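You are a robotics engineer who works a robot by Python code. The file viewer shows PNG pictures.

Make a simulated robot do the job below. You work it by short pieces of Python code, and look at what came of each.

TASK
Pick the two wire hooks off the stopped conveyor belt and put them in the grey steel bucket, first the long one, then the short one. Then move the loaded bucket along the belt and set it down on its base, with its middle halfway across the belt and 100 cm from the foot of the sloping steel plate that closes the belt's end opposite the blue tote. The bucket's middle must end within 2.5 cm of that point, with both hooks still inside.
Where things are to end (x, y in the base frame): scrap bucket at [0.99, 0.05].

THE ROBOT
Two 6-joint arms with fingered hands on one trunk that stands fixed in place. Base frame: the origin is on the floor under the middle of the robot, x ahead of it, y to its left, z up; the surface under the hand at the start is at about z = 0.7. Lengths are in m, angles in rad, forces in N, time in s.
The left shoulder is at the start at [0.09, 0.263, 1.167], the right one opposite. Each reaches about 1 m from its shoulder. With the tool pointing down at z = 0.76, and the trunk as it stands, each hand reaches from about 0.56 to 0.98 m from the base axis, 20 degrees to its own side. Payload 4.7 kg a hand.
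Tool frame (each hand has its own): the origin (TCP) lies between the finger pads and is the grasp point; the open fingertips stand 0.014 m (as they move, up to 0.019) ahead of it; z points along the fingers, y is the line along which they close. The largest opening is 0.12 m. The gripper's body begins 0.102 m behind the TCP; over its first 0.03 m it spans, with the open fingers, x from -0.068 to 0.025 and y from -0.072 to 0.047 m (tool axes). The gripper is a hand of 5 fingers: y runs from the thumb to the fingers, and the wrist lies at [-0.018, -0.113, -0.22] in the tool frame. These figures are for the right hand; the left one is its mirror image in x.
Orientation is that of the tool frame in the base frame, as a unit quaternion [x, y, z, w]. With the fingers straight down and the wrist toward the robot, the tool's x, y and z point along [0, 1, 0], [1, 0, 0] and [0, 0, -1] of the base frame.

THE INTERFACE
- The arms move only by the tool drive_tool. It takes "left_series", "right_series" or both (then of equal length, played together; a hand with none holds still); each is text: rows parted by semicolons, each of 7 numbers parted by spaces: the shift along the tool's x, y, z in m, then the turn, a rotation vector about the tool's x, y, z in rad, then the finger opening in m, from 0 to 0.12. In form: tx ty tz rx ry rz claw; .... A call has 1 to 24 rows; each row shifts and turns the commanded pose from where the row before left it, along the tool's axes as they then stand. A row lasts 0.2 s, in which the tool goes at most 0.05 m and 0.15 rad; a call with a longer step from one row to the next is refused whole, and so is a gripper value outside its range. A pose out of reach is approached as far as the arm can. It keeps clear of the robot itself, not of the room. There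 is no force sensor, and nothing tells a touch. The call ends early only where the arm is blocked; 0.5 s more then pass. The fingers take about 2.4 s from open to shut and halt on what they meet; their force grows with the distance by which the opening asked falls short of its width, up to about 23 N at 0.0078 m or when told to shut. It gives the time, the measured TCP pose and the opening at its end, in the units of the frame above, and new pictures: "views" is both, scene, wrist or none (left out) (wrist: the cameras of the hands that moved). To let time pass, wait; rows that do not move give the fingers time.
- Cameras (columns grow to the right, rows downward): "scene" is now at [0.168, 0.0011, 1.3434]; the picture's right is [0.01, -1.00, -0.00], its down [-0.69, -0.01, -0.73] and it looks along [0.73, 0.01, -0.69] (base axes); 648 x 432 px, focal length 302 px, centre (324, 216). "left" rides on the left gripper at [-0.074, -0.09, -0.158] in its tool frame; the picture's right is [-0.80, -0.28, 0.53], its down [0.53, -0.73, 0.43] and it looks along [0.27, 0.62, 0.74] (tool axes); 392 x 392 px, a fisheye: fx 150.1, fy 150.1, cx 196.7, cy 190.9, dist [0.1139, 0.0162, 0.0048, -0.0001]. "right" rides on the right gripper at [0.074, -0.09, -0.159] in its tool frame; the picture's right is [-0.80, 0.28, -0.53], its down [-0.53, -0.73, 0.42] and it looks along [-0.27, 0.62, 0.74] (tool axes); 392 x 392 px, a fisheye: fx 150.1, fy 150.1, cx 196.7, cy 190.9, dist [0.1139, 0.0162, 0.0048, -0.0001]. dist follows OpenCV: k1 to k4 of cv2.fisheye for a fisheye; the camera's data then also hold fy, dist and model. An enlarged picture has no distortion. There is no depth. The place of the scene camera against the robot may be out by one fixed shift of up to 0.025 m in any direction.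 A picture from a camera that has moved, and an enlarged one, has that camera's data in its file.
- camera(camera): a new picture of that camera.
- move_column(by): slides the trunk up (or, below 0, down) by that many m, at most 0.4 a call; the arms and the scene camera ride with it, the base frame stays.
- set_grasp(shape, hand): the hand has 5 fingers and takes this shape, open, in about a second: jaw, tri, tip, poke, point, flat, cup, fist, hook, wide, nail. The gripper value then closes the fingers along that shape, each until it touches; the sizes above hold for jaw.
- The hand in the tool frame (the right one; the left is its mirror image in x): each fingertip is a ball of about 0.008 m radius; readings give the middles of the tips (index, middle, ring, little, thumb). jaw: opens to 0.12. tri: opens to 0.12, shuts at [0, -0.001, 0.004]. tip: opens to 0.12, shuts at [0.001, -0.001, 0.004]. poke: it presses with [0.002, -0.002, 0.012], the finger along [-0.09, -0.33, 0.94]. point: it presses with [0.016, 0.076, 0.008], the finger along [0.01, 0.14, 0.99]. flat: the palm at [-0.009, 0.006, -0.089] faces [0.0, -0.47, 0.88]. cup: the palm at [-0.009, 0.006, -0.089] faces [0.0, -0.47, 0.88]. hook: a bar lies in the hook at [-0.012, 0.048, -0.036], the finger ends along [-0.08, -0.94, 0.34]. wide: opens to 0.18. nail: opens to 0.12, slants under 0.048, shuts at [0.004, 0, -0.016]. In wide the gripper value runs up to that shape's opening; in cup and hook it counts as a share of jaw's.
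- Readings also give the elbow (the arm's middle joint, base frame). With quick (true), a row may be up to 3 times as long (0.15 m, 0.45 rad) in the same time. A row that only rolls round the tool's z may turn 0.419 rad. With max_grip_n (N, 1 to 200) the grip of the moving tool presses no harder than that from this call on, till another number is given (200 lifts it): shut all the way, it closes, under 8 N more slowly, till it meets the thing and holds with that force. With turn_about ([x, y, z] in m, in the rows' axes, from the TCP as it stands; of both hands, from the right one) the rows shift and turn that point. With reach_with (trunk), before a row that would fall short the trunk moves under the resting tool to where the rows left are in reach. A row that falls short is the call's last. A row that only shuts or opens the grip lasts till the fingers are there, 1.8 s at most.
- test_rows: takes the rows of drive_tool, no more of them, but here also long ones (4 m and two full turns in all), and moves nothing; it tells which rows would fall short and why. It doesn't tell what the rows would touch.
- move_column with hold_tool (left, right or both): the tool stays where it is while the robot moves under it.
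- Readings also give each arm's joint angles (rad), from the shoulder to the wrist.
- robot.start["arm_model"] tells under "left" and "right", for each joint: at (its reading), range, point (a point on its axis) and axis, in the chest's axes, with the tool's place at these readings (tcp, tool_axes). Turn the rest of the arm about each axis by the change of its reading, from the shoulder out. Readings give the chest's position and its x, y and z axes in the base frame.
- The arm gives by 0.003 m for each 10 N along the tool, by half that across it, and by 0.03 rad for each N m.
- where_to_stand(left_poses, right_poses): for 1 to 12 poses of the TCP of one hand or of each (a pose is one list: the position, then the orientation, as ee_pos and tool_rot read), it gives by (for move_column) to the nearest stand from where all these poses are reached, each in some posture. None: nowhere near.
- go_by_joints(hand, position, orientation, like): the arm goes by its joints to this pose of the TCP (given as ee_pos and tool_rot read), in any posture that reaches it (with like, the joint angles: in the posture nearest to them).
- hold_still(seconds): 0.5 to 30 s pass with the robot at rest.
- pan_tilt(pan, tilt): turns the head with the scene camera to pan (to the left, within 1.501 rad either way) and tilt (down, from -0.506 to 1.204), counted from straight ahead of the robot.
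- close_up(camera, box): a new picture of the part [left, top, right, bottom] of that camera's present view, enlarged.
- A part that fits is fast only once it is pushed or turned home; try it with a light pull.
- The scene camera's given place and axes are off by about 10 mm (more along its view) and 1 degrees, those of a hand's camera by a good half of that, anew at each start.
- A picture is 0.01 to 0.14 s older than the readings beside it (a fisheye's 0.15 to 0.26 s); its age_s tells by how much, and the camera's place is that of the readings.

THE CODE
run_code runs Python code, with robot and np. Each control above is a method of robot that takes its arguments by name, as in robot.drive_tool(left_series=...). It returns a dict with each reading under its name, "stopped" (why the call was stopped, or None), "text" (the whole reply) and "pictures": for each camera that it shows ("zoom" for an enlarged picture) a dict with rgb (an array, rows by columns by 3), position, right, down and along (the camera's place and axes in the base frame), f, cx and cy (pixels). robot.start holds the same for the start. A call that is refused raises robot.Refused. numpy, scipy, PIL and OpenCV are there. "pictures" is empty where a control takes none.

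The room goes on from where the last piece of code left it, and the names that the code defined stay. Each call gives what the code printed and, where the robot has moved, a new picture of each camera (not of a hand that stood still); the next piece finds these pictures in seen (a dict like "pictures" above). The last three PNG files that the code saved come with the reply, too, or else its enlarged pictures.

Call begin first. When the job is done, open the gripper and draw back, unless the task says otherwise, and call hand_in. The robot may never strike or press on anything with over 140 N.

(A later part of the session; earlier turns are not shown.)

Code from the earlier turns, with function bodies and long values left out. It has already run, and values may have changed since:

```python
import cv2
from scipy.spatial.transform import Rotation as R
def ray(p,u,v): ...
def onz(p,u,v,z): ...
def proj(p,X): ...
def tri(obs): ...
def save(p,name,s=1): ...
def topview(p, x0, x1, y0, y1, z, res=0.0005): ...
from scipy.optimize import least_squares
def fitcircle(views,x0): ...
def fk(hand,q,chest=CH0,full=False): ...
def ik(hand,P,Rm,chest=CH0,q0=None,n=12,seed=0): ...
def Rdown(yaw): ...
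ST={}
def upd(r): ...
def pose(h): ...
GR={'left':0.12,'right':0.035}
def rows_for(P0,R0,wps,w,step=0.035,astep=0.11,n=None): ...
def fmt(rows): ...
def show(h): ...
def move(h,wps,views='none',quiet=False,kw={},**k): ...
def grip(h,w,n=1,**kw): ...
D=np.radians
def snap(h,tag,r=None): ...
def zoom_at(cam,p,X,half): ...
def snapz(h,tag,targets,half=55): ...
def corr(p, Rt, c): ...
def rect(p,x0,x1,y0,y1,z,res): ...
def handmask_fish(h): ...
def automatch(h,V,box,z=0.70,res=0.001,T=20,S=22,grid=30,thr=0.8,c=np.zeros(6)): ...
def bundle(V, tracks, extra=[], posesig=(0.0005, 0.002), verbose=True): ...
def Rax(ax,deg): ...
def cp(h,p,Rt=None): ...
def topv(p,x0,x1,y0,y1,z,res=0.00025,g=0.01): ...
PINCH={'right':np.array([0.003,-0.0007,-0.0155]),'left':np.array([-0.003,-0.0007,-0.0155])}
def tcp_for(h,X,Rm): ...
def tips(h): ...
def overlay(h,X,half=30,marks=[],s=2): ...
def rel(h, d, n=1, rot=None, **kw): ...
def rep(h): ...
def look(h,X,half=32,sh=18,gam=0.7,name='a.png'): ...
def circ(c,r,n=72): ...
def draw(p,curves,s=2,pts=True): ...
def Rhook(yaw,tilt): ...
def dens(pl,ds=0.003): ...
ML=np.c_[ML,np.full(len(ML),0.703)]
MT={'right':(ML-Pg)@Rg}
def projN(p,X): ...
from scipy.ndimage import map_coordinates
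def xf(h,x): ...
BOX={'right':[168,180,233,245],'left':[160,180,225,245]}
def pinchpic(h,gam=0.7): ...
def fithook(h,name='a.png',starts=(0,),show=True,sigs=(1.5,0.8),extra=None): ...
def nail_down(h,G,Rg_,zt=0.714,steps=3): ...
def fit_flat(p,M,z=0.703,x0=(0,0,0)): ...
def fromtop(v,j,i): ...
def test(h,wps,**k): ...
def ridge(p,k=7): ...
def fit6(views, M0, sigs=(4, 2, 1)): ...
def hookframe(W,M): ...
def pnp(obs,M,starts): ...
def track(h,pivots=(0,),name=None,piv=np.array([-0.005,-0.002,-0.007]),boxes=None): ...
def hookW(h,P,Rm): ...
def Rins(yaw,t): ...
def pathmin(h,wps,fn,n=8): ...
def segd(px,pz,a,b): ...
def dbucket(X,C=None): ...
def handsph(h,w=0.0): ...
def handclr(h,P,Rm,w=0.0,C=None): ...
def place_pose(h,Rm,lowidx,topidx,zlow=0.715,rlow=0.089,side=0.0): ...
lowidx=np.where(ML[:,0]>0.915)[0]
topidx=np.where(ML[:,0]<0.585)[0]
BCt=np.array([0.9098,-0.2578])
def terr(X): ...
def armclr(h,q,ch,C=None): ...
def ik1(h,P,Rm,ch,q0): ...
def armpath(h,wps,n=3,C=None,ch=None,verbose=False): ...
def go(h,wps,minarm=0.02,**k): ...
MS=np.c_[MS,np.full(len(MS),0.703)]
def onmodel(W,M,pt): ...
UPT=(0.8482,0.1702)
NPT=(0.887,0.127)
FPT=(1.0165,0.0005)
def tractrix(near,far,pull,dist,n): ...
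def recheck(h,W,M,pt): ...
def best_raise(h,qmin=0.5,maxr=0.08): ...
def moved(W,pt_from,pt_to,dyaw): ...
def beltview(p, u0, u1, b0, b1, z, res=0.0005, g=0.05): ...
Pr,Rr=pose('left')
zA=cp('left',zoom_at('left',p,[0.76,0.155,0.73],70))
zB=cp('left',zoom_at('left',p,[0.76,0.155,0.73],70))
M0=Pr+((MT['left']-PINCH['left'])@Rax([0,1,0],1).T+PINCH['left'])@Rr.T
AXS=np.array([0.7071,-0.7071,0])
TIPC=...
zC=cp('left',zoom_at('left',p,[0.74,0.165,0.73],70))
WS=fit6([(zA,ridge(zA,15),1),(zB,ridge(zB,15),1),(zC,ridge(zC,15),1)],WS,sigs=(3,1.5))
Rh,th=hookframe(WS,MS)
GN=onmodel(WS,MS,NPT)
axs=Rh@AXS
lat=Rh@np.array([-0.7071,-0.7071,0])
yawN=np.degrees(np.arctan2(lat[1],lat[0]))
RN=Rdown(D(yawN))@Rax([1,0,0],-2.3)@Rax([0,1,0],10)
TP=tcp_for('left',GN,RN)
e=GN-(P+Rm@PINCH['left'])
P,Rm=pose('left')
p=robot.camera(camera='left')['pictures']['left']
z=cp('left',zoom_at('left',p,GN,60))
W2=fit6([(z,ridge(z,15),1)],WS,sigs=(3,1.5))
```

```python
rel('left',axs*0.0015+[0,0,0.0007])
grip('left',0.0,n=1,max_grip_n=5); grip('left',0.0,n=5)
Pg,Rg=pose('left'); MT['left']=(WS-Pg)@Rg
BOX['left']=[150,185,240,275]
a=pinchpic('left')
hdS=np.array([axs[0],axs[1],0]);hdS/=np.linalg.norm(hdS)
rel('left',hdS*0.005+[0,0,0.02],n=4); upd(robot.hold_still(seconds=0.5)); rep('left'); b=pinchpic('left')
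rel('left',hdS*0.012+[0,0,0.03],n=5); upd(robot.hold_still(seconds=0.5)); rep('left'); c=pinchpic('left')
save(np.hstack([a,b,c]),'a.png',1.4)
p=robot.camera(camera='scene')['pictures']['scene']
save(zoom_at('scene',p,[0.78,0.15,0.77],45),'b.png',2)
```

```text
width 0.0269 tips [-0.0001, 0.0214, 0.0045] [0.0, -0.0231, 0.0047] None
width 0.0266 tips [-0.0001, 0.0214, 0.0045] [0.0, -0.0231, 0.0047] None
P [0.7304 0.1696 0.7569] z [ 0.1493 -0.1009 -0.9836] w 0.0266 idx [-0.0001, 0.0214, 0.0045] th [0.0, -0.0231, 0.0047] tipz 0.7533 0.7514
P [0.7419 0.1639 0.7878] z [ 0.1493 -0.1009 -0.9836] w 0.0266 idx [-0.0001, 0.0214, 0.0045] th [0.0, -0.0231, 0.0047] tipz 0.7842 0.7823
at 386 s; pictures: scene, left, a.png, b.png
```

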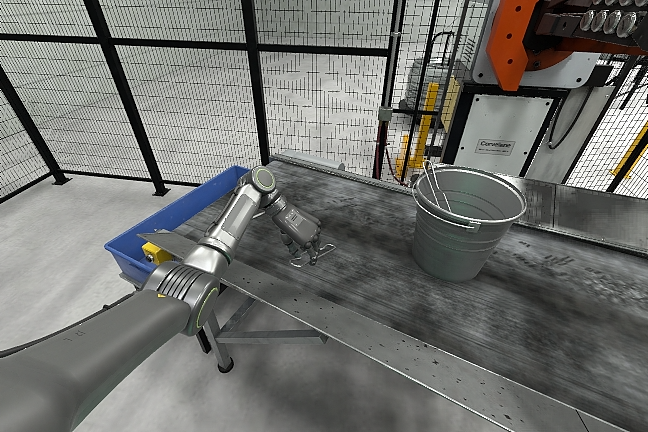

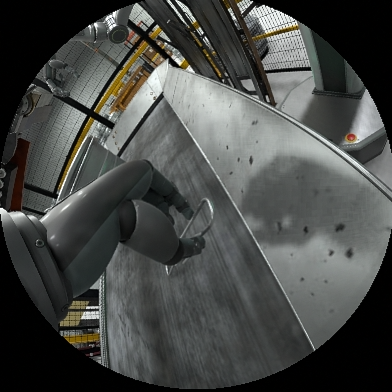

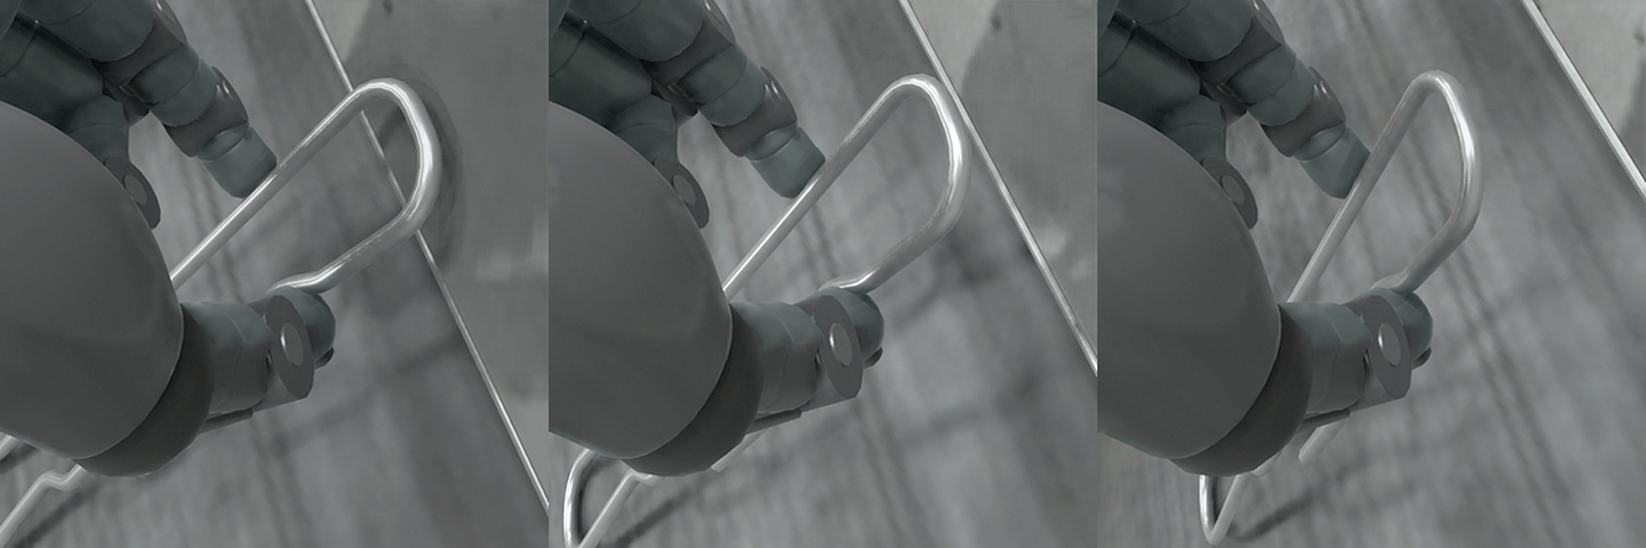

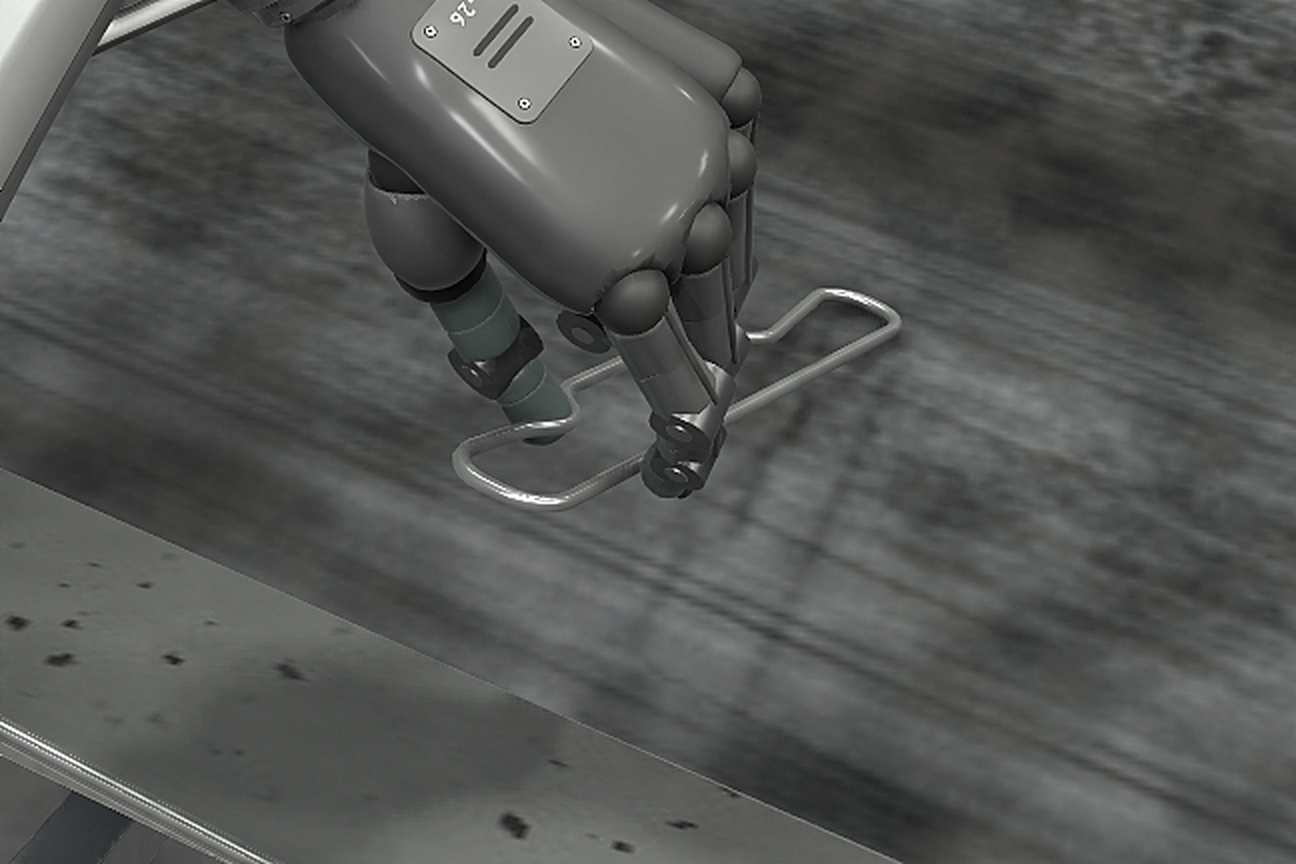

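```python
ims=[]
for dz,dx in ((0.04,0.015),(0.035,0.012),(0.02,0.006),(0.018,0.0)):
    P,Rm=pose('left')
    go('left',[(P+hdS*dx+[0,0,dz],Rm)],step=0.006,quiet=True); upd(robot.hold_still(seconds=0.5)); rep('left'); ims.append(pinchpic('left'))
    if abs(ST['left_width']-0.0266)>0.004: break
save(np.hstack(ims),'a.png',1.0); show('left')
p=robot.camera(camera='scene')['pictures']['scene']
save(zoom_at('scene',p,[0.79,0.15,0.83],60),'b.png',2)
```

```text
P [0.7557 0.1597 0.8276] z [ 0.1493 -0.1009 -0.9836] w 0.0235 idx [-0.0006, 0.0219, 0.0049] th [-0.0003, -0.0218, 0.0042] tipz 0.8236 0.8225
P [0.7665 0.1551 0.8631] z [ 0.1493 -0.1009 -0.9836] w 0.0246 idx [-0.0006, 0.0219, 0.0049] th [-0.0012, -0.022, 0.004] tipz 0.8591 0.8581
P [0.7737 0.1518 0.8812] z [ 0.1493 -0.1009 -0.9836] w 0.0247 idx [-0.0006, 0.0219, 0.0049] th [-0.0012, -0.022, 0.004] tipz 0.8772 0.8762
P [0.7727 0.152  0.8994] z [ 0.1493 -0.1009 -0.9836] w 0.0248 idx [-0.0006, 0.0219, 0.0049] th [-0.0004, -0.0214, 0.0051] tipz 0.8954 0.8935
left P [0.7727 0.152  0.8994] y [-0.3642 -0.9304  0.0401] z [ 0.1493 -0.1009 -0.9836] w 0.0248 q [1.054, 0.274, 0.0, 0.885, 1.044, -1.841, -1.637] chest z 1.2049 t 394.1
at 394 s; pictures: scene, left, a.png, b.png
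```

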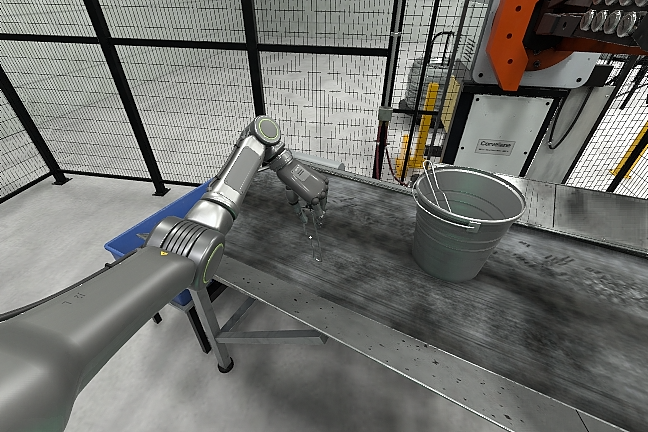

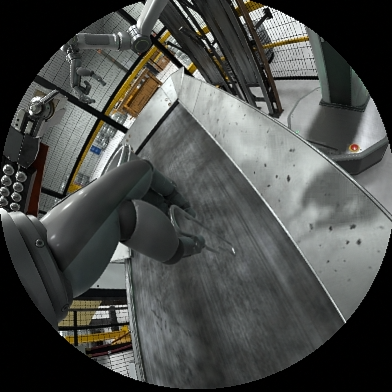

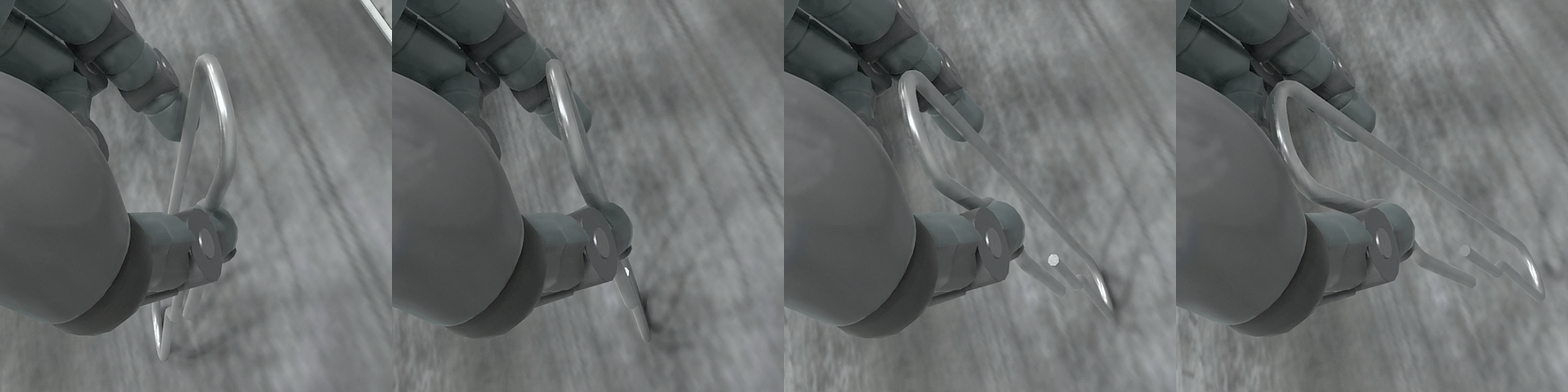

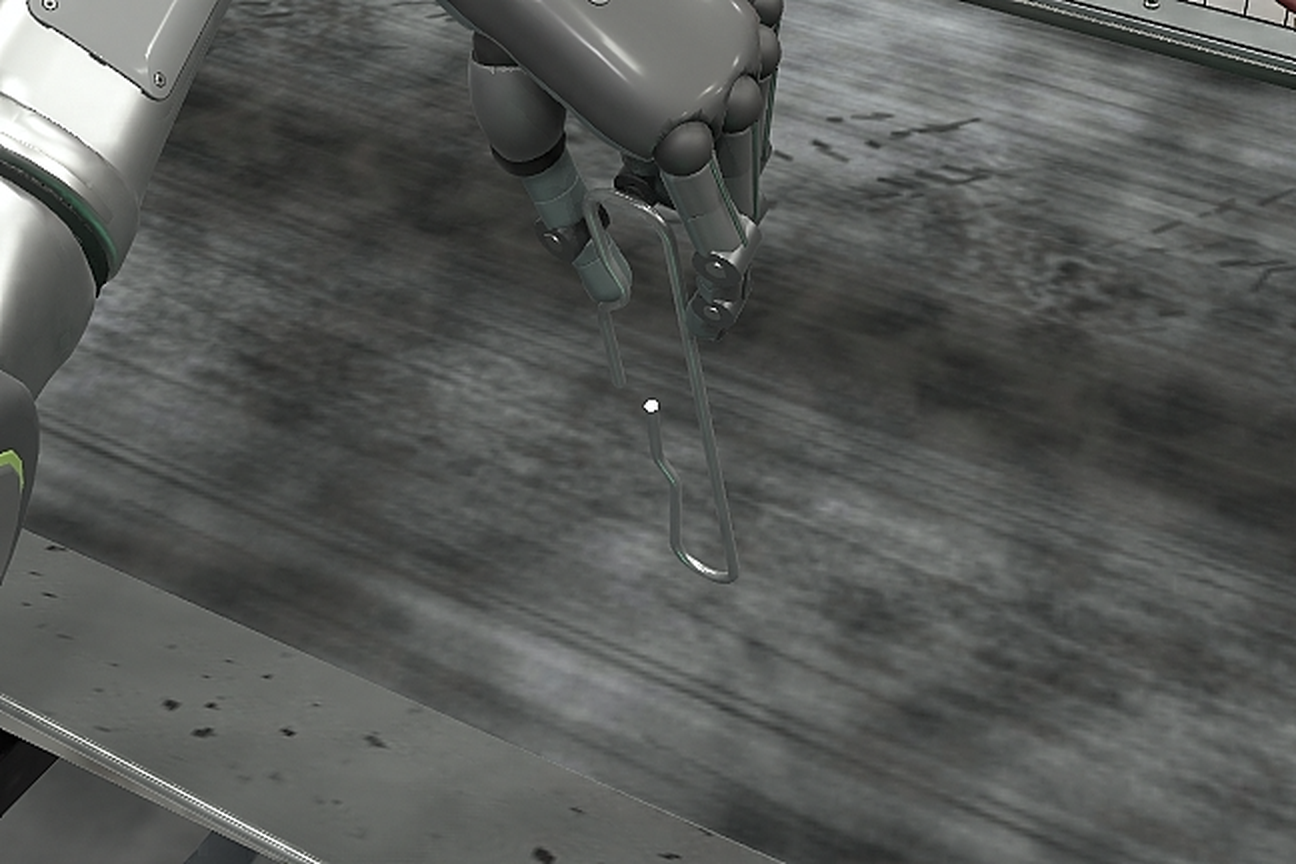

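```python
grip('left',0.0,n=3,max_grip_n=8); upd(robot.hold_still(seconds=1.0)); rep('left')
P,Rm=pose('left')
z1=cp('left',robot.close_up(camera='left',box=[150,185,250,285])['pictures']['zoom'])
cands=[]
t=ridge(z1,17)
for a in np.arange(-75,-45,1.5):
    for b in np.arange(-8,8.1,2):
        M=(MT['left']-PINCH['left'])@(Rax([1,0,0],b)@Rax([0,1,0],a)).T+PINCH['left']; W=P+M@Rm.T
        uv=projN(z1,W)-0.5; cands.append((map_coordinates(cv2.GaussianBlur(t,(0,0),2),[uv[:,1],uv[:,0]],order=1).mean(),a,b,W))
e,a,b,W=max(cands,key=lambda c:c[0]); print(e,a,b)
save(np.hstack([draw(z1,[W]),cv2.resize(np.asarray(z1['rgb']).astype(np.uint8),None,fx=2,fy=2,interpolation=cv2.INTER_CUBIC)]),'a.png')
pr=robot.camera(camera='right')['pictures']['right']; zr=cp('right',zoom_at('right',pr,[*BCt,0.9],45))
ps=robot.camera(camera='scene')['pictures']['scene']; zs=zoom_at('scene',ps,[*BCt,0.92],55)
save(np.hstack([cv2.resize(np.asarray(zr['rgb']).astype(np.uint8),(864,864),interpolation=cv2.INTER_CUBIC),cv2.resize(np.asarray(zs['rgb']).astype(np.uint8)[:,108:540],(864,864),interpolation=cv2.INTER_CUBIC)]),'b.png')
```

```text
width 0.0258 tips [0.0004, 0.0208, 0.0052] [-0.0009, -0.0219, 0.004] None
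P [0.7727 0.152  0.8994] z [ 0.1493 -0.1009 -0.9836] w 0.0259 idx [0.0004, 0.0208, 0.0052] th [-0.0009, -0.0219, 0.004] tipz 0.8952 0.8944
0.21304019 -60.0 -2.0
at 396 s; pictures: scene, a.png, b.png
```

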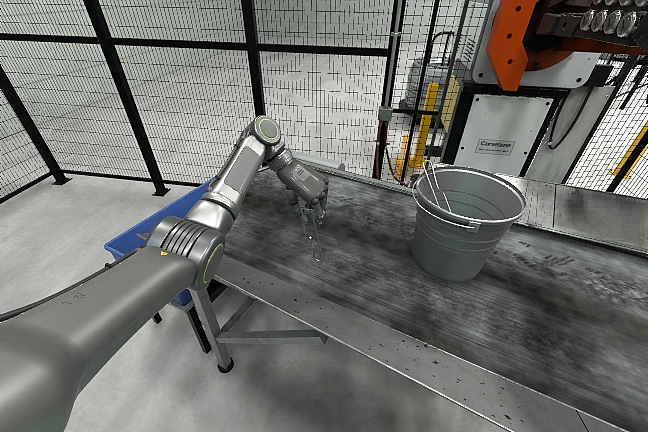

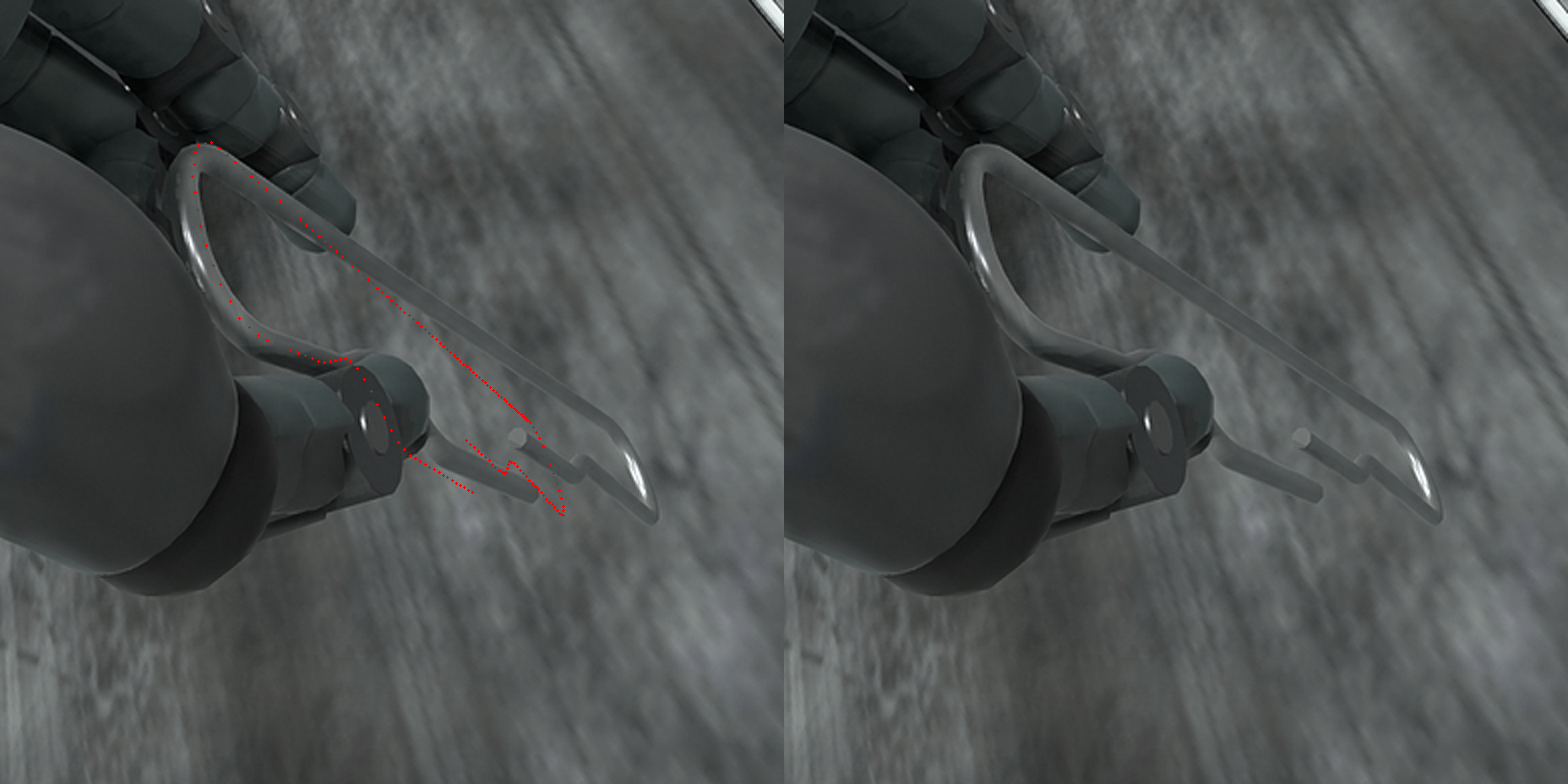

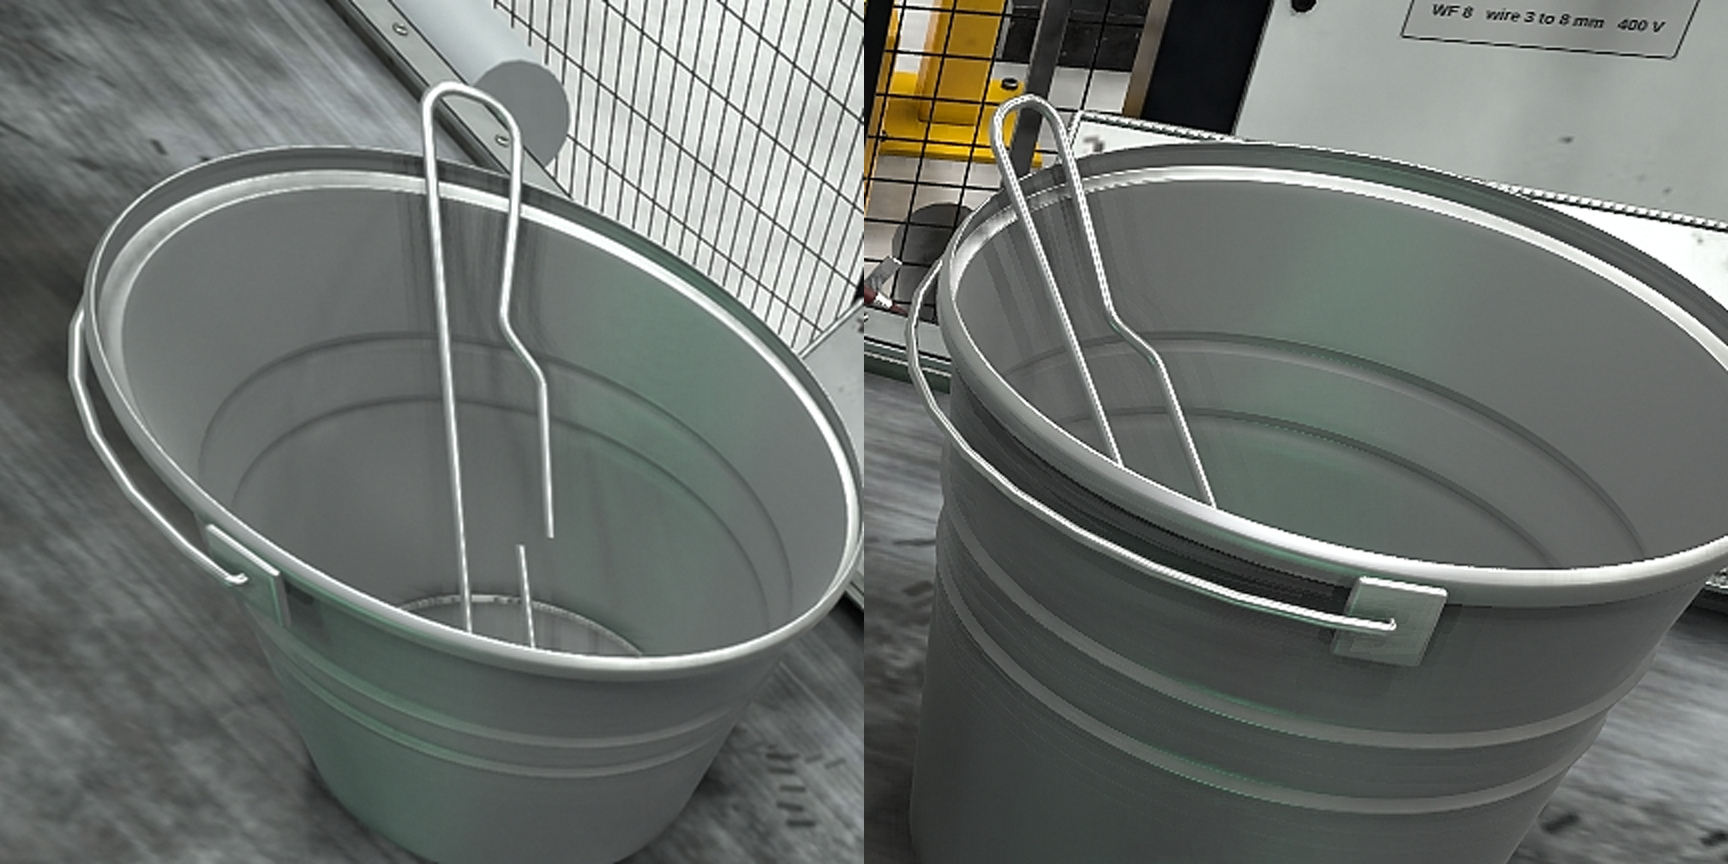

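```python
ms=lambda u,v:(1.06-v*0.0003,0.19-u*0.0003)
obs=[(z1,ms(294,369),(533/2,495/2)),(z1,ms(343,386),(517/2,438/2)),(z1,ms(420,297),(575/2,477/2)),(z1,ms(468,277),(583/2,460/2)),(z1,ms(645,205),(610/2,422/2)),(z1,ms(568,145),(648/2,512/2)),(z1,ms(150,700),(228/2,170/2)),(z1,ms(62,630),(228/2,325/2))]
Rh,th=hookframe(W,MS)
WSh=pnp(obs,MS,[np.r_[W.mean(0),R.from_matrix(Rh).as_rotvec()]])
MT['left']=(WSh-P)@Rm
Rh,th=hookframe(MT['left'],MS); print('axis tool',Rh@AXS,'world',Rm@Rh@AXS,'notch',Rh@np.array([*NPT,0.703])+th,'low',WSh[WSh[:,2].argmin()])
k=392/864
obs=[(zr,(0.7465,-0.6265),(550*k,537*k)),(zr,(0.754,-0.6395),(521*k,546*k)),(zr,(0.672,-0.635),(540*k,378*k)),(zr,(0.653,-0.6515),(505*k,320*k)),(zr,(0.564,-0.668),(470*k,95*k)),(zr,(0.579,-0.6845),(428*k,112*k))]
Rg0=Rax([0,0,1],-140)@Rax([0,1,0],50)
WLb=pnp(obs,ML,[np.r_[0.925,-0.24,0.85,R.from_matrix(Rg0).as_rotvec()]])
print('long: low',WLb[lowidx].mean(0),WLb[:,2].min(),'top',WLb[topidx].mean(0),'rim clr',dbucket(WLb)[ML[:,0]<0.7].min())
save(np.hstack([draw(z1,[WSh]),draw(zr,[WLb,circ([*BCt,0.958],0.139)])]),'a.png')
```

```text
pnp res [-4.6 -2.  -1.  -1.2 -0.9 -1.5  0.6  0.9  3.1  1.3  1.3  1.8 -3.8 -2.9  5.2  3.5]
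axis tool [ 0.0387 -0.0439  0.9983] world [ 0.2006 -0.0735 -0.9769] notch [-0.0027 -0.0025  0.0005] low [0.8094 0.1453 0.7191]
pnp res [ 0.2 -0.   0.2 -0.2 -0.  -0.4 -0.5  0.8  0.7  0.3 -0.5 -0.5]
long: low [ 0.8044 -0.3303  0.7478] 0.7435209916454957 top [ 1.0161 -0.1502  0.9717] rim clr 0.0006994970096667999
at 396 s; pictures: a.png
```

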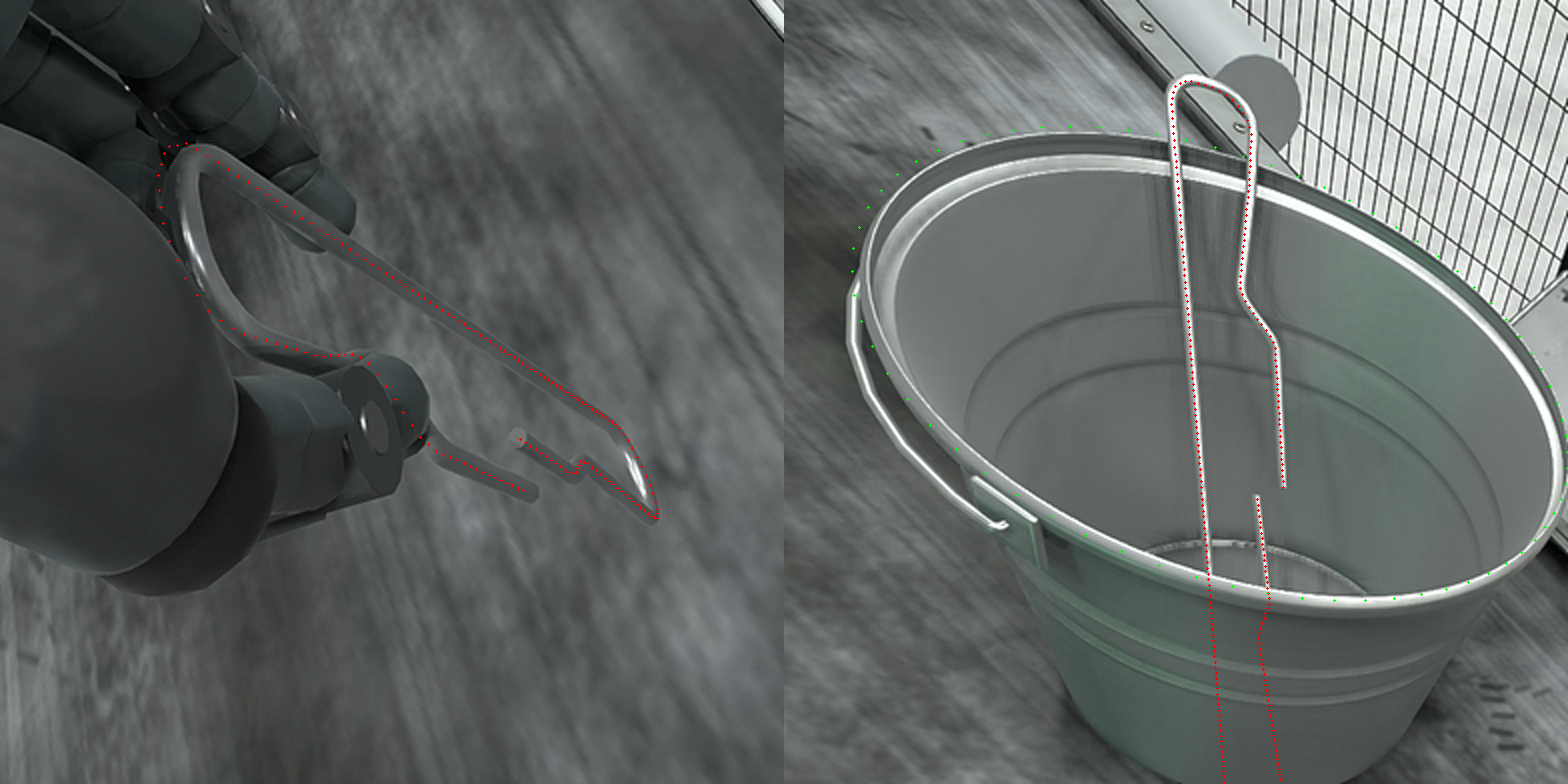

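```python
c0=ML.mean(0)
def f(x):
    Rr=R.from_rotvec(x[3:]).as_matrix(); Wm=(ML-c0)@Rr.T+x[:3]
    r_=np.concatenate([proj(p,Rr@(np.array([*m,0.703])-c0)+x[:3])-np.array(uv) for p,m,uv in obs])
    return np.r_[r_,(Wm[:,2].min()-0.708)*1000,(np.hypot(*(Wm[lowidx,:2]-BCt).T).max()-0.098)*500]
Rh,th=hookframe(WLb,ML); s=least_squares(f,np.r_[WLb.mean(0),R.from_matrix(Rh).as_rotvec()]); print(s.fun.round(1))
WLb=(ML-c0)@R.from_rotvec(s.x[3:]).as_matrix().T+s.x[:3]
print('long: low',WLb[lowidx].mean(0),'top',WLb[topidx].mean(0),'rim clr',dbucket(WLb)[ML[:,0]<0.7].min())
from scipy.spatial import cKDTree
KL=cKDTree(WLb)
SH=np.array([0.088,0.263])
def tipsph(w):
    S=handsph('left',w); S[0,0]=0; S[3,0]=0; S[5,0]=-0.008
    S[1]=[0.011,-0.005,-0.056,0.012]; S[4]=[0.012,0.025,-0.05,0.012]; S[6]=[0.012,0.04,-0.06,0.014]
    return S
S5=tipsph(0.052)
def score(x,MTs=None):
    P=np.array(x[:3]); Rm=Rdown(x[3])@Rax([1,0,0],np.degrees(x[4]))@Rax([0,1,0],np.degrees(x[5]))
    wr=P+Rm@np.array([0.018,-0.113,-0.22]); reach=np.linalg.norm(wr[:2]-SH)
    C=P+S5[:,:3]@Rm.T; hb=(dbucket(C)-S5[:,3]).min(); hl=(KL.query(C)[0]-S5[:,3]).min()
    W=P+MT['left']@Rm.T
    sl=min(KL.query(W+[0,0,dz])[0].min() for dz in (0,0.015,0.03,0.05,0.08,0.11,0.14,0.17))
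    wall=(0.099+(W[:,2]-0.707)*0.12-np.hypot(*(W[:,:2]-BCt).T)).min()
    return reach,hb,hl,sl,wall,W[:,2].min()
def cost(x):
    reach,hb,hl,sl,wall,zl=score(x)
    return max(zl,0.714)+30*max(0,0.714-zl)+20*(max(0,reach-0.742)+max(0,0.016-hb)+max(0,0.016-hl)+max(0,0.014-sl)+max(0,0.01-wall))+0.02*abs(x[5])+0.01*abs(x[4])
from scipy.optimize import differential_evolution
res=[]
for seed in range(3):
    s=differential_evolution(cost,[(0.82,0.95),(-0.33,-0.16),(0.86,1.0),(D(-75),D(10)),(D(-45),D(0)),(D(-10),D(10))],seed=seed,maxiter=60,popsize=12,tol=1e-4,polish=False)
    res.append(s.x); print(s.x[:3],np.degrees(s.x[3:]).round(1),np.round(score(s.x),4))
```

```text
[ 0.1 -0.6 -0.2 -0.9  0.4 -0.4 -0.4  1.4  0.8 -1.2 -0.7  0.9 -0.4  0.9]
long: low [ 0.8315 -0.3116  0.7131] top [ 1.0153 -0.1508  0.9735] rim clr 0.00024105140314493683
[ 0.8947 -0.2452  0.9212] [-21.5 -30.3  -7.8] [0.7419 0.0161 0.0593 0.0141 0.0341 0.756 ]
[ 0.8913 -0.2537  0.9241] [-27.  -32.   -0.5] [0.7419 0.0165 0.0696 0.0172 0.0307 0.7602]
[ 0.8928 -0.2506  0.9219] [-23.2 -31.3  -5.8] [0.7416 0.0161 0.0644 0.0178 0.0312 0.7576]
at 396 s; pictures: none, as the robot has not moved
```

```python
xs=res[2]; PR=np.array(xs[:3]); RR=Rdown(xs[3])@Rax([1,0,0],np.degrees(xs[4]))@Rax([0,1,0],np.degrees(xs[5]))
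print(RR)
back=np.array([-0.89,0.45,0])
for cz in (1.02,1.06,1.10,1.14):
    ch=np.array([0.0044,0,cz])
    o=[]
    for P_ in (PR,PR+back*0.03+[0,0,0.1],PR+back*0.07+[0,0,0.25]):
        s=ik1('left',P_,RR,ch,[1.3,-0.2,0,0.6,-0.5,-0.9,0.3]); o.append((round(s[1],4),s[0].round(2).tolist(),armclr('left',s[0],ch)[:2]))
    print(cz); [print('   ',k) for k in o]
wps=[([0.80,0.12,0.905],Rdown(D(-60))@Rax([1,0,0],-6)),([0.82,0.08,0.905],Rdown(D(-25))@Rax([1,0,0],-12)@Rax([0,1,0],-3)),([0.83,0.06,0.895],RR)]
print(pathmin('left',wps,lambda P,Rm: hookW('left',P,Rm)[:,2].min()),pathmin('left',wps,lambda P,Rm: dbucket(hookW('left',P,Rm)).min()),pathmin('left',wps,lambda P,Rm: handclr('left',P,Rm)[0]),armpath('left',wps,verbose=True))
```

```text
[[ 0.44    0.7854  0.4354]
 [ 0.8938 -0.3362 -0.2967]
 [-0.0867  0.5198 -0.8499]]
1.02
    (np.float64(0.0), [1.45, -0.25, 0.0, 0.63, 0.01, -0.75, 0.29], (np.float64(0.076), np.float64(0.074)))
    (np.float64(0.0), [1.51, -0.21, 0.0, 0.84, 0.06, -1.01, 0.29], (np.float64(0.098), np.float64(0.171)))
    (np.float64(0.0), [1.73, -0.11, 0.0, 0.86, 0.18, -1.22, 0.33], (np.float64(0.193), np.float64(0.307)))
1.06
    (np.float64(0.0), [1.4, -0.27, 0.0, 0.62, -0.02, -0.69, 0.28], (np.float64(0.095), np.float64(0.074)))
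    (np.float64(0.0), [1.43, -0.24, 0.0, 0.88, 0.02, -0.98, 0.27], (np.float64(0.107), np.float64(0.171)))
    (np.float64(0.0), [1.63, -0.15, 0.0, 0.95, 0.13, -1.23, 0.32], (np.float64(0.191), np.float64(0.306)))
1.1
    (np.float64(0.0), [1.35, -0.28, 0.0, 0.58, -0.05, -0.62, 0.29], (np.float64(0.119), np.float64(0.074)))
    (np.float64(0.0), [1.36, -0.27, 0.0, 0.89, -0.01, -0.93, 0.26], (np.float64(0.12), np.float64(0.171)))
    (np.float64(0.0), [1.54, -0.19, 0.0, 1.02, 0.09, -1.22, 0.3], (np.float64(0.192), np.float64(0.307)))
1.14
    (np.float64(0.0), [1.33, -0.29, 0.0, 0.51, -0.08, -0.53, 0.3], (np.float64(0.149), np.float64(0.074)))
    (np.float64(0.0), [1.29, -0.29, 0.0, 0.89, -0.04, -0.88, 0.24], (np.float64(0.137), np.float64(0.171)))
    (np.float64(0.0), [1.45, -0.22, 0.0, 1.08, 0.04, -1.2, 0.28], (np.float64(0.197), np.float64(0.309)))
[ 1.01  0.27  0.    0.96  1.03 -1.71 -1.35] 0.0 0.154 0.378 [0.469 0.307 1.022]
[ 0.97  0.25  0.    1.07  0.96 -1.6  -1.04] 0.0 0.142 0.374 [0.459 0.306 1.002]
[ 0.93  0.22  0.    1.17  0.82 -1.52 -0.72] 0.0 0.131 0.364 [0.45  0.298 0.986]
[ 0.88  0.18  0.    1.27  0.7  -1.44 -0.52] 0.0 0.12 0.351 [0.437 0.287 0.966]
[ 0.85  0.13  0.    1.35  0.53 -1.38 -0.32] 0.0 0.111 0.335 [0.425 0.268 0.948]
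[ 0.82  0.06  0.    1.4   0.34 -1.34 -0.12] 0.0 0.104 0.314 [0.414 0.244 0.936]
[ 0.76  0.05  0.    1.44  0.35 -1.22 -0.13] 0.0 0.095 0.316 [0.396 0.244 0.916]
[ 0.71  0.04  0.    1.47  0.37 -1.09 -0.16] 0.0 0.085 0.317 [0.379 0.243 0.899]
[ 0.66  0.02  0.    1.48  0.41 -0.95 -0.2 ] 0.0 0.074 0.317 [0.362 0.24  0.884]
[0.719 0.721 0.723] [0.243 0.203 0.163] [0.203 0.167 0.159] (np.float64(0.074), np.float64(0.314))
at 396 s; pictures: none, as the robot has not moved
```

```python
def cost(x):
    reach,hb,hl,sl,wall,zl=score(x)
    return max(zl,0.714)+30*max(0,0.714-zl)+20*(max(0,reach-0.760)+max(0,0.014-hb)+max(0,0.016-hl)+max(0,0.012-sl)+max(0,0.01-wall))+0.02*abs(x[5])+0.01*abs(x[4])
res=[]
for seed in range(4):
    s=differential_evolution(cost,[(0.82,0.95),(-0.33,-0.16),(0.86,1.0),(D(-75),D(20)),(D(-45),D(0)),(D(-15),D(12))],seed=seed,maxiter=70,popsize=12,tol=1e-4,polish=False)
    x=s.x; res.append(x); Rm_=Rdown(x[3])@Rax([1,0,0],np.degrees(x[4]))@Rax([0,1,0],np.degrees(x[5]))
    q,e=ik1('left',x[:3],Rm_,np.array([0.0044,0,1.07]),[1.3,-0.2,0,0.6,-0.5,-0.9,0.3])
    print(x[:3],np.degrees(x[3:]).round(1),np.round(score(x),4),q.round(2),round(e,4))
```

```text
[ 0.8797 -0.2678  0.9018] [-27.  -23.5  -5.8] [0.7598 0.0141 0.0642 0.0137 0.0417 0.7283] [ 1.58 -0.26  0.    0.25  0.2  -0.6   0.18] 0.0
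[ 0.8801 -0.2693  0.9024] [-28.  -24.3  -3.5] [0.7594 0.0142 0.0658 0.0123 0.0419 0.7292] [ 1.57 -0.27  0.    0.26  0.15 -0.6   0.19] 0.0
[ 0.8777 -0.2686  0.9022] [-34.6 -24.3  -2.9] [0.76   0.014  0.0691 0.0129 0.0407 0.729 ] [ 1.58 -0.24  0.    0.22  0.37 -0.58 -0.07] 0.0
[ 0.8805 -0.2733  0.905 ] [-19.5 -24.   -8.5] [0.7596 0.0143 0.0663 0.0223 0.0351 0.7328] [ 1.58 -0.28  0.    0.25  0.01 -0.61  0.43] 0.0
at 396 s; pictures: none, as the robot has not moved
```

```python
xs=np.array([0.880,-0.2665,0.906,D(-24),D(-25.5),D(-6)]); print(np.round(score(xs),4))
PR=xs[:3]; RR=Rdown(xs[3])@Rax([1,0,0],np.degrees(xs[4]))@Rax([0,1,0],np.degrees(xs[5]))
print(ik1('left',PR,RR,np.array([0.0044,0,1.07]),[1.3,-0.2,0,0.6,-0.5,-0.9,0.3]))
wps=[([0.80,0.12,0.905],Rdown(D(-60))@Rax([1,0,0],-6)@Rax([0,1,0],3)),([0.82,0.08,0.905],Rdown(D(-25))@Rax([1,0,0],-12)@Rax([0,1,0],-3)),([0.83,0.06,0.90],RR)]
go('left',wps,step=0.015,astep=0.06); upd(robot.hold_still(seconds=1.5)); rep('left')
P,Rm=pose('left')
z1=cp('left',robot.close_up(camera='left',box=[150,185,250,285])['pictures']['zoom'])
save(draw(z1,[hookW('left',P,Rm)]),'a.png')
upd(robot.pan_tilt(pan=-0.1,tilt=0.6))
ps=robot.camera(camera='scene')['pictures']['scene']; save(zoom_at('scene',ps,[0.86,0.04,0.85],55),'b.png',2)
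```

```text
[0.7533 0.0124 0.0659 0.0147 0.0403 0.7347]
(array([ 1.4814, -0.2791,  0.    ,  0.4397,  0.039 , -0.6806,  0.2908]), np.float64(1.7630041609050864e-10))
left P [0.8306 0.0599 0.8993] y [ 0.8276 -0.363   0.4281] z [ 0.3467 -0.2691 -0.8986] w 0.0264 q [0.716, 0.033, 0.0, 1.468, 0.387, -1.077, -0.152] chest z 1.2049 t 403.8
  err [ 0.0006 -0.0001 -0.0007] [-0.0011  0.0034  0.0044]
P [0.8307 0.0598 0.8994] z [ 0.3467 -0.2691 -0.8986] w 0.0264 idx [0.0004, 0.0208, 0.0052] th [-0.0003, -0.0223, 0.003] tipz 0.9036 0.8872
at 406 s; pictures: scene, left, a.png, b.png
```

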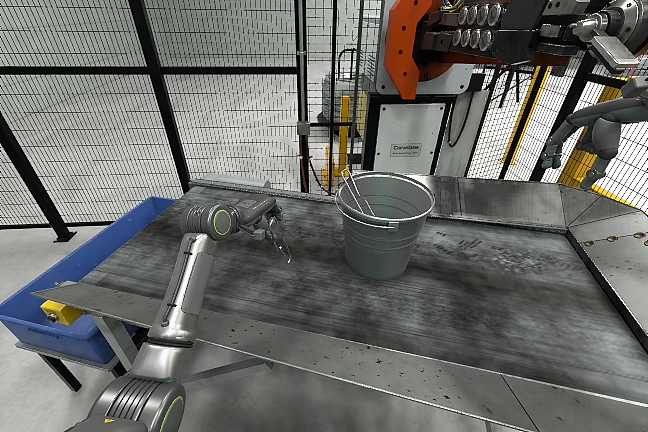

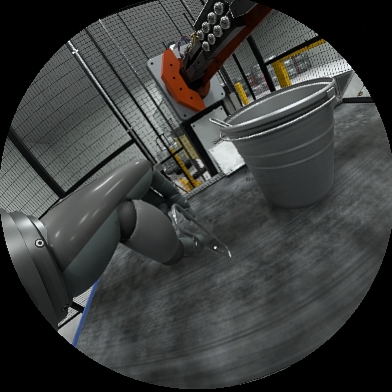

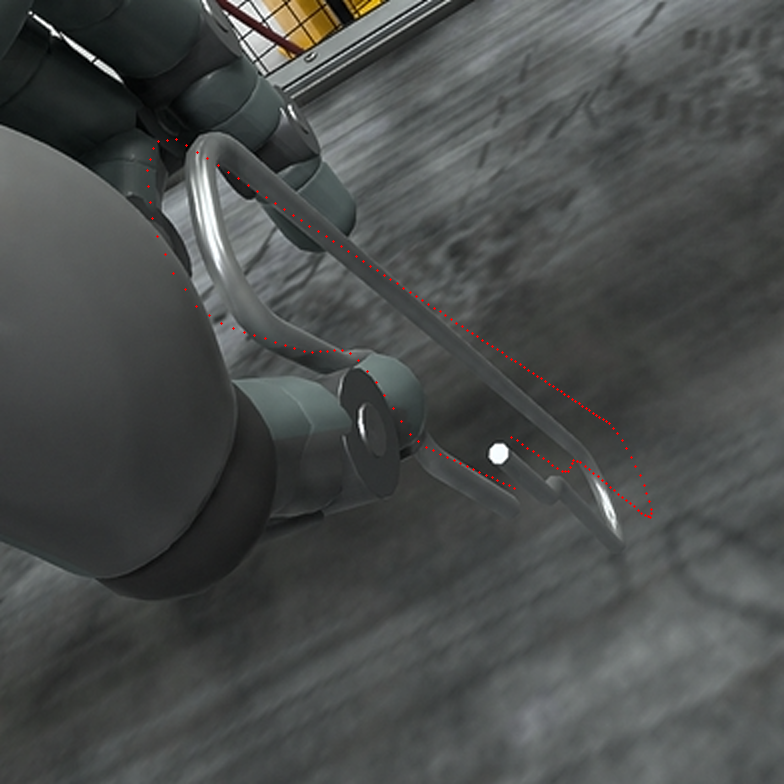

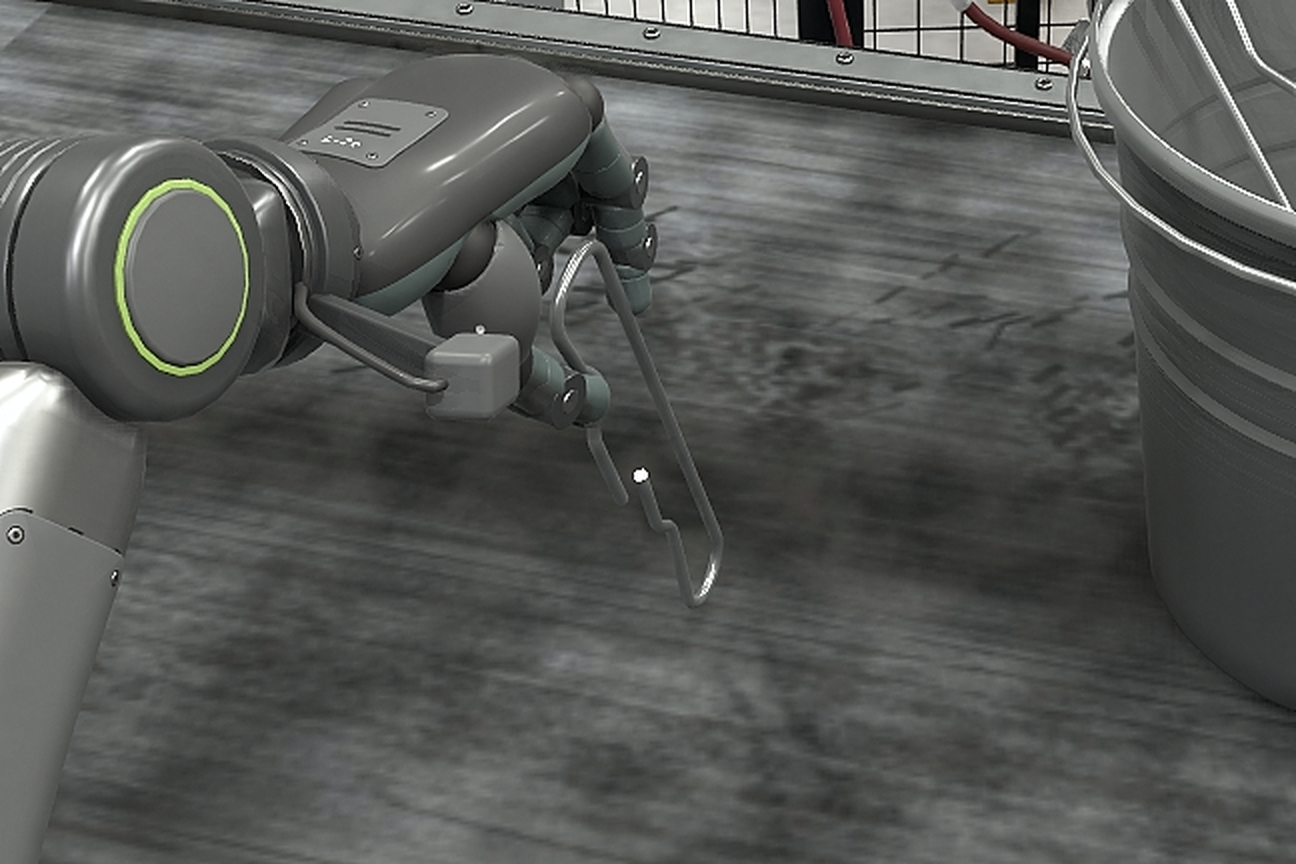

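```python
def refit_short(z1,pts):
    P,Rm=pose('left'); mp=[(294,369),(343,386),(420,297),(468,277),(645,205),(568,145),(150,700),(62,630)]
    obs=[(z1,ms(*m),(u/2,v/2)) for m,(u,v) in zip(mp,pts)]
    W=hookW('left',P,Rm); Rh,th=hookframe(W,MS); c=MS.mean(0); tgt=P+Rm@PINCH['left']
    def f(x):
        Rr=R.from_rotvec(x[3:]).as_matrix()
        return np.r_[np.concatenate([proj(p,Rr@(np.array([*m,0.703])-c)+x[:3])-np.array(uv) for p,m,uv in obs]),(Rr@(np.array([*NPT,0.703])-c)+x[:3]-tgt)*1500]
    s=least_squares(f,np.r_[W.mean(0),R.from_matrix(Rh).as_rotvec()]); print(s.fun.round(1))
    W=(MS-c)@R.from_rotvec(s.x[3:]).as_matrix().T+s.x[:3]; MT['left']=(W-P)@Rm
    Rh,th=hookframe(MT['left'],MS); print('axis tool',Rh@AXS,'world',Rm@Rh@AXS); return W
W=refit_short(z1,[(510,508),(498,453),(550,497),(557,481),(574,447),(615,538),(238,162),(232,312)])
print(np.round(score(xs),4))
ENT=PR+back*0.045+[0,0,0.27]
wps=[([0.80,0.02,1.17],RR),(ENT,RR)]
print(pathmin('left',wps,lambda P,Rm: dbucket(hookW('left',P,Rm)).min(),n=15),pathmin('left',wps,lambda P,Rm: KL.query(hookW('left',P,Rm))[0].min(),n=15),pathmin('left',wps,lambda P,Rm: handclr('left',P,Rm)[0]))
go('left',wps,step=0.02); upd(robot.hold_still(seconds=1.0)); rep('left')
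P,Rm=pose('left')
z1=cp('left',robot.close_up(camera='left',box=[150,185,250,285])['pictures']['zoom'])
save(draw(z1,[hookW('left',P,Rm)]),'a.png')
p=cp('left',robot.camera(camera='left')['pictures']['left'])
zb=cp('left',zoom_at('left',p,[*BCt,0.9],75))
save(draw(zb,[circ([*BCt,0.958],0.139),circ([*BCt,0.707],0.099),WLb[::2],hookW('left',PR,RR)[::2]],3),'b.png')
```

```text
[-4.6 -2.5 -2.5 -1.9 -2.  -2.  -0.4  0.9  5.8  2.1  0.8  2.1 -4.8 -1.9  5.9  3.2 -1.9 -1.9 -1.4]
axis tool [ 0.1011 -0.0657  0.9927] world [ 0.3345 -0.1531 -0.9299]
[0.7533 0.0124 0.0659 0.0079 0.0464 0.73  ]
[0.112 0.038] [0.185 0.115] [0.155 0.198]
left P [ 0.8371 -0.2447  1.1781] y [ 0.8247 -0.3642  0.4327] z [ 0.3523 -0.2678 -0.8968] w 0.0264 q [1.456, -0.253, 0.0, 0.949, 0.042, -1.161, 0.286] chest z 1.2045 t 414.2
  err [-0.0029  0.0016  0.0021] [ 0.0006 -0.003   0.0039]
P [ 0.8372 -0.2447  1.178 ] z [ 0.3532 -0.2693 -0.8959] w 0.0264 idx [0.0004, 0.0208, 0.0052] th [-0.0003, -0.0223, 0.003] tipz 1.1823 1.1657
at 415 s; pictures: scene, left, a.png, b.png
```

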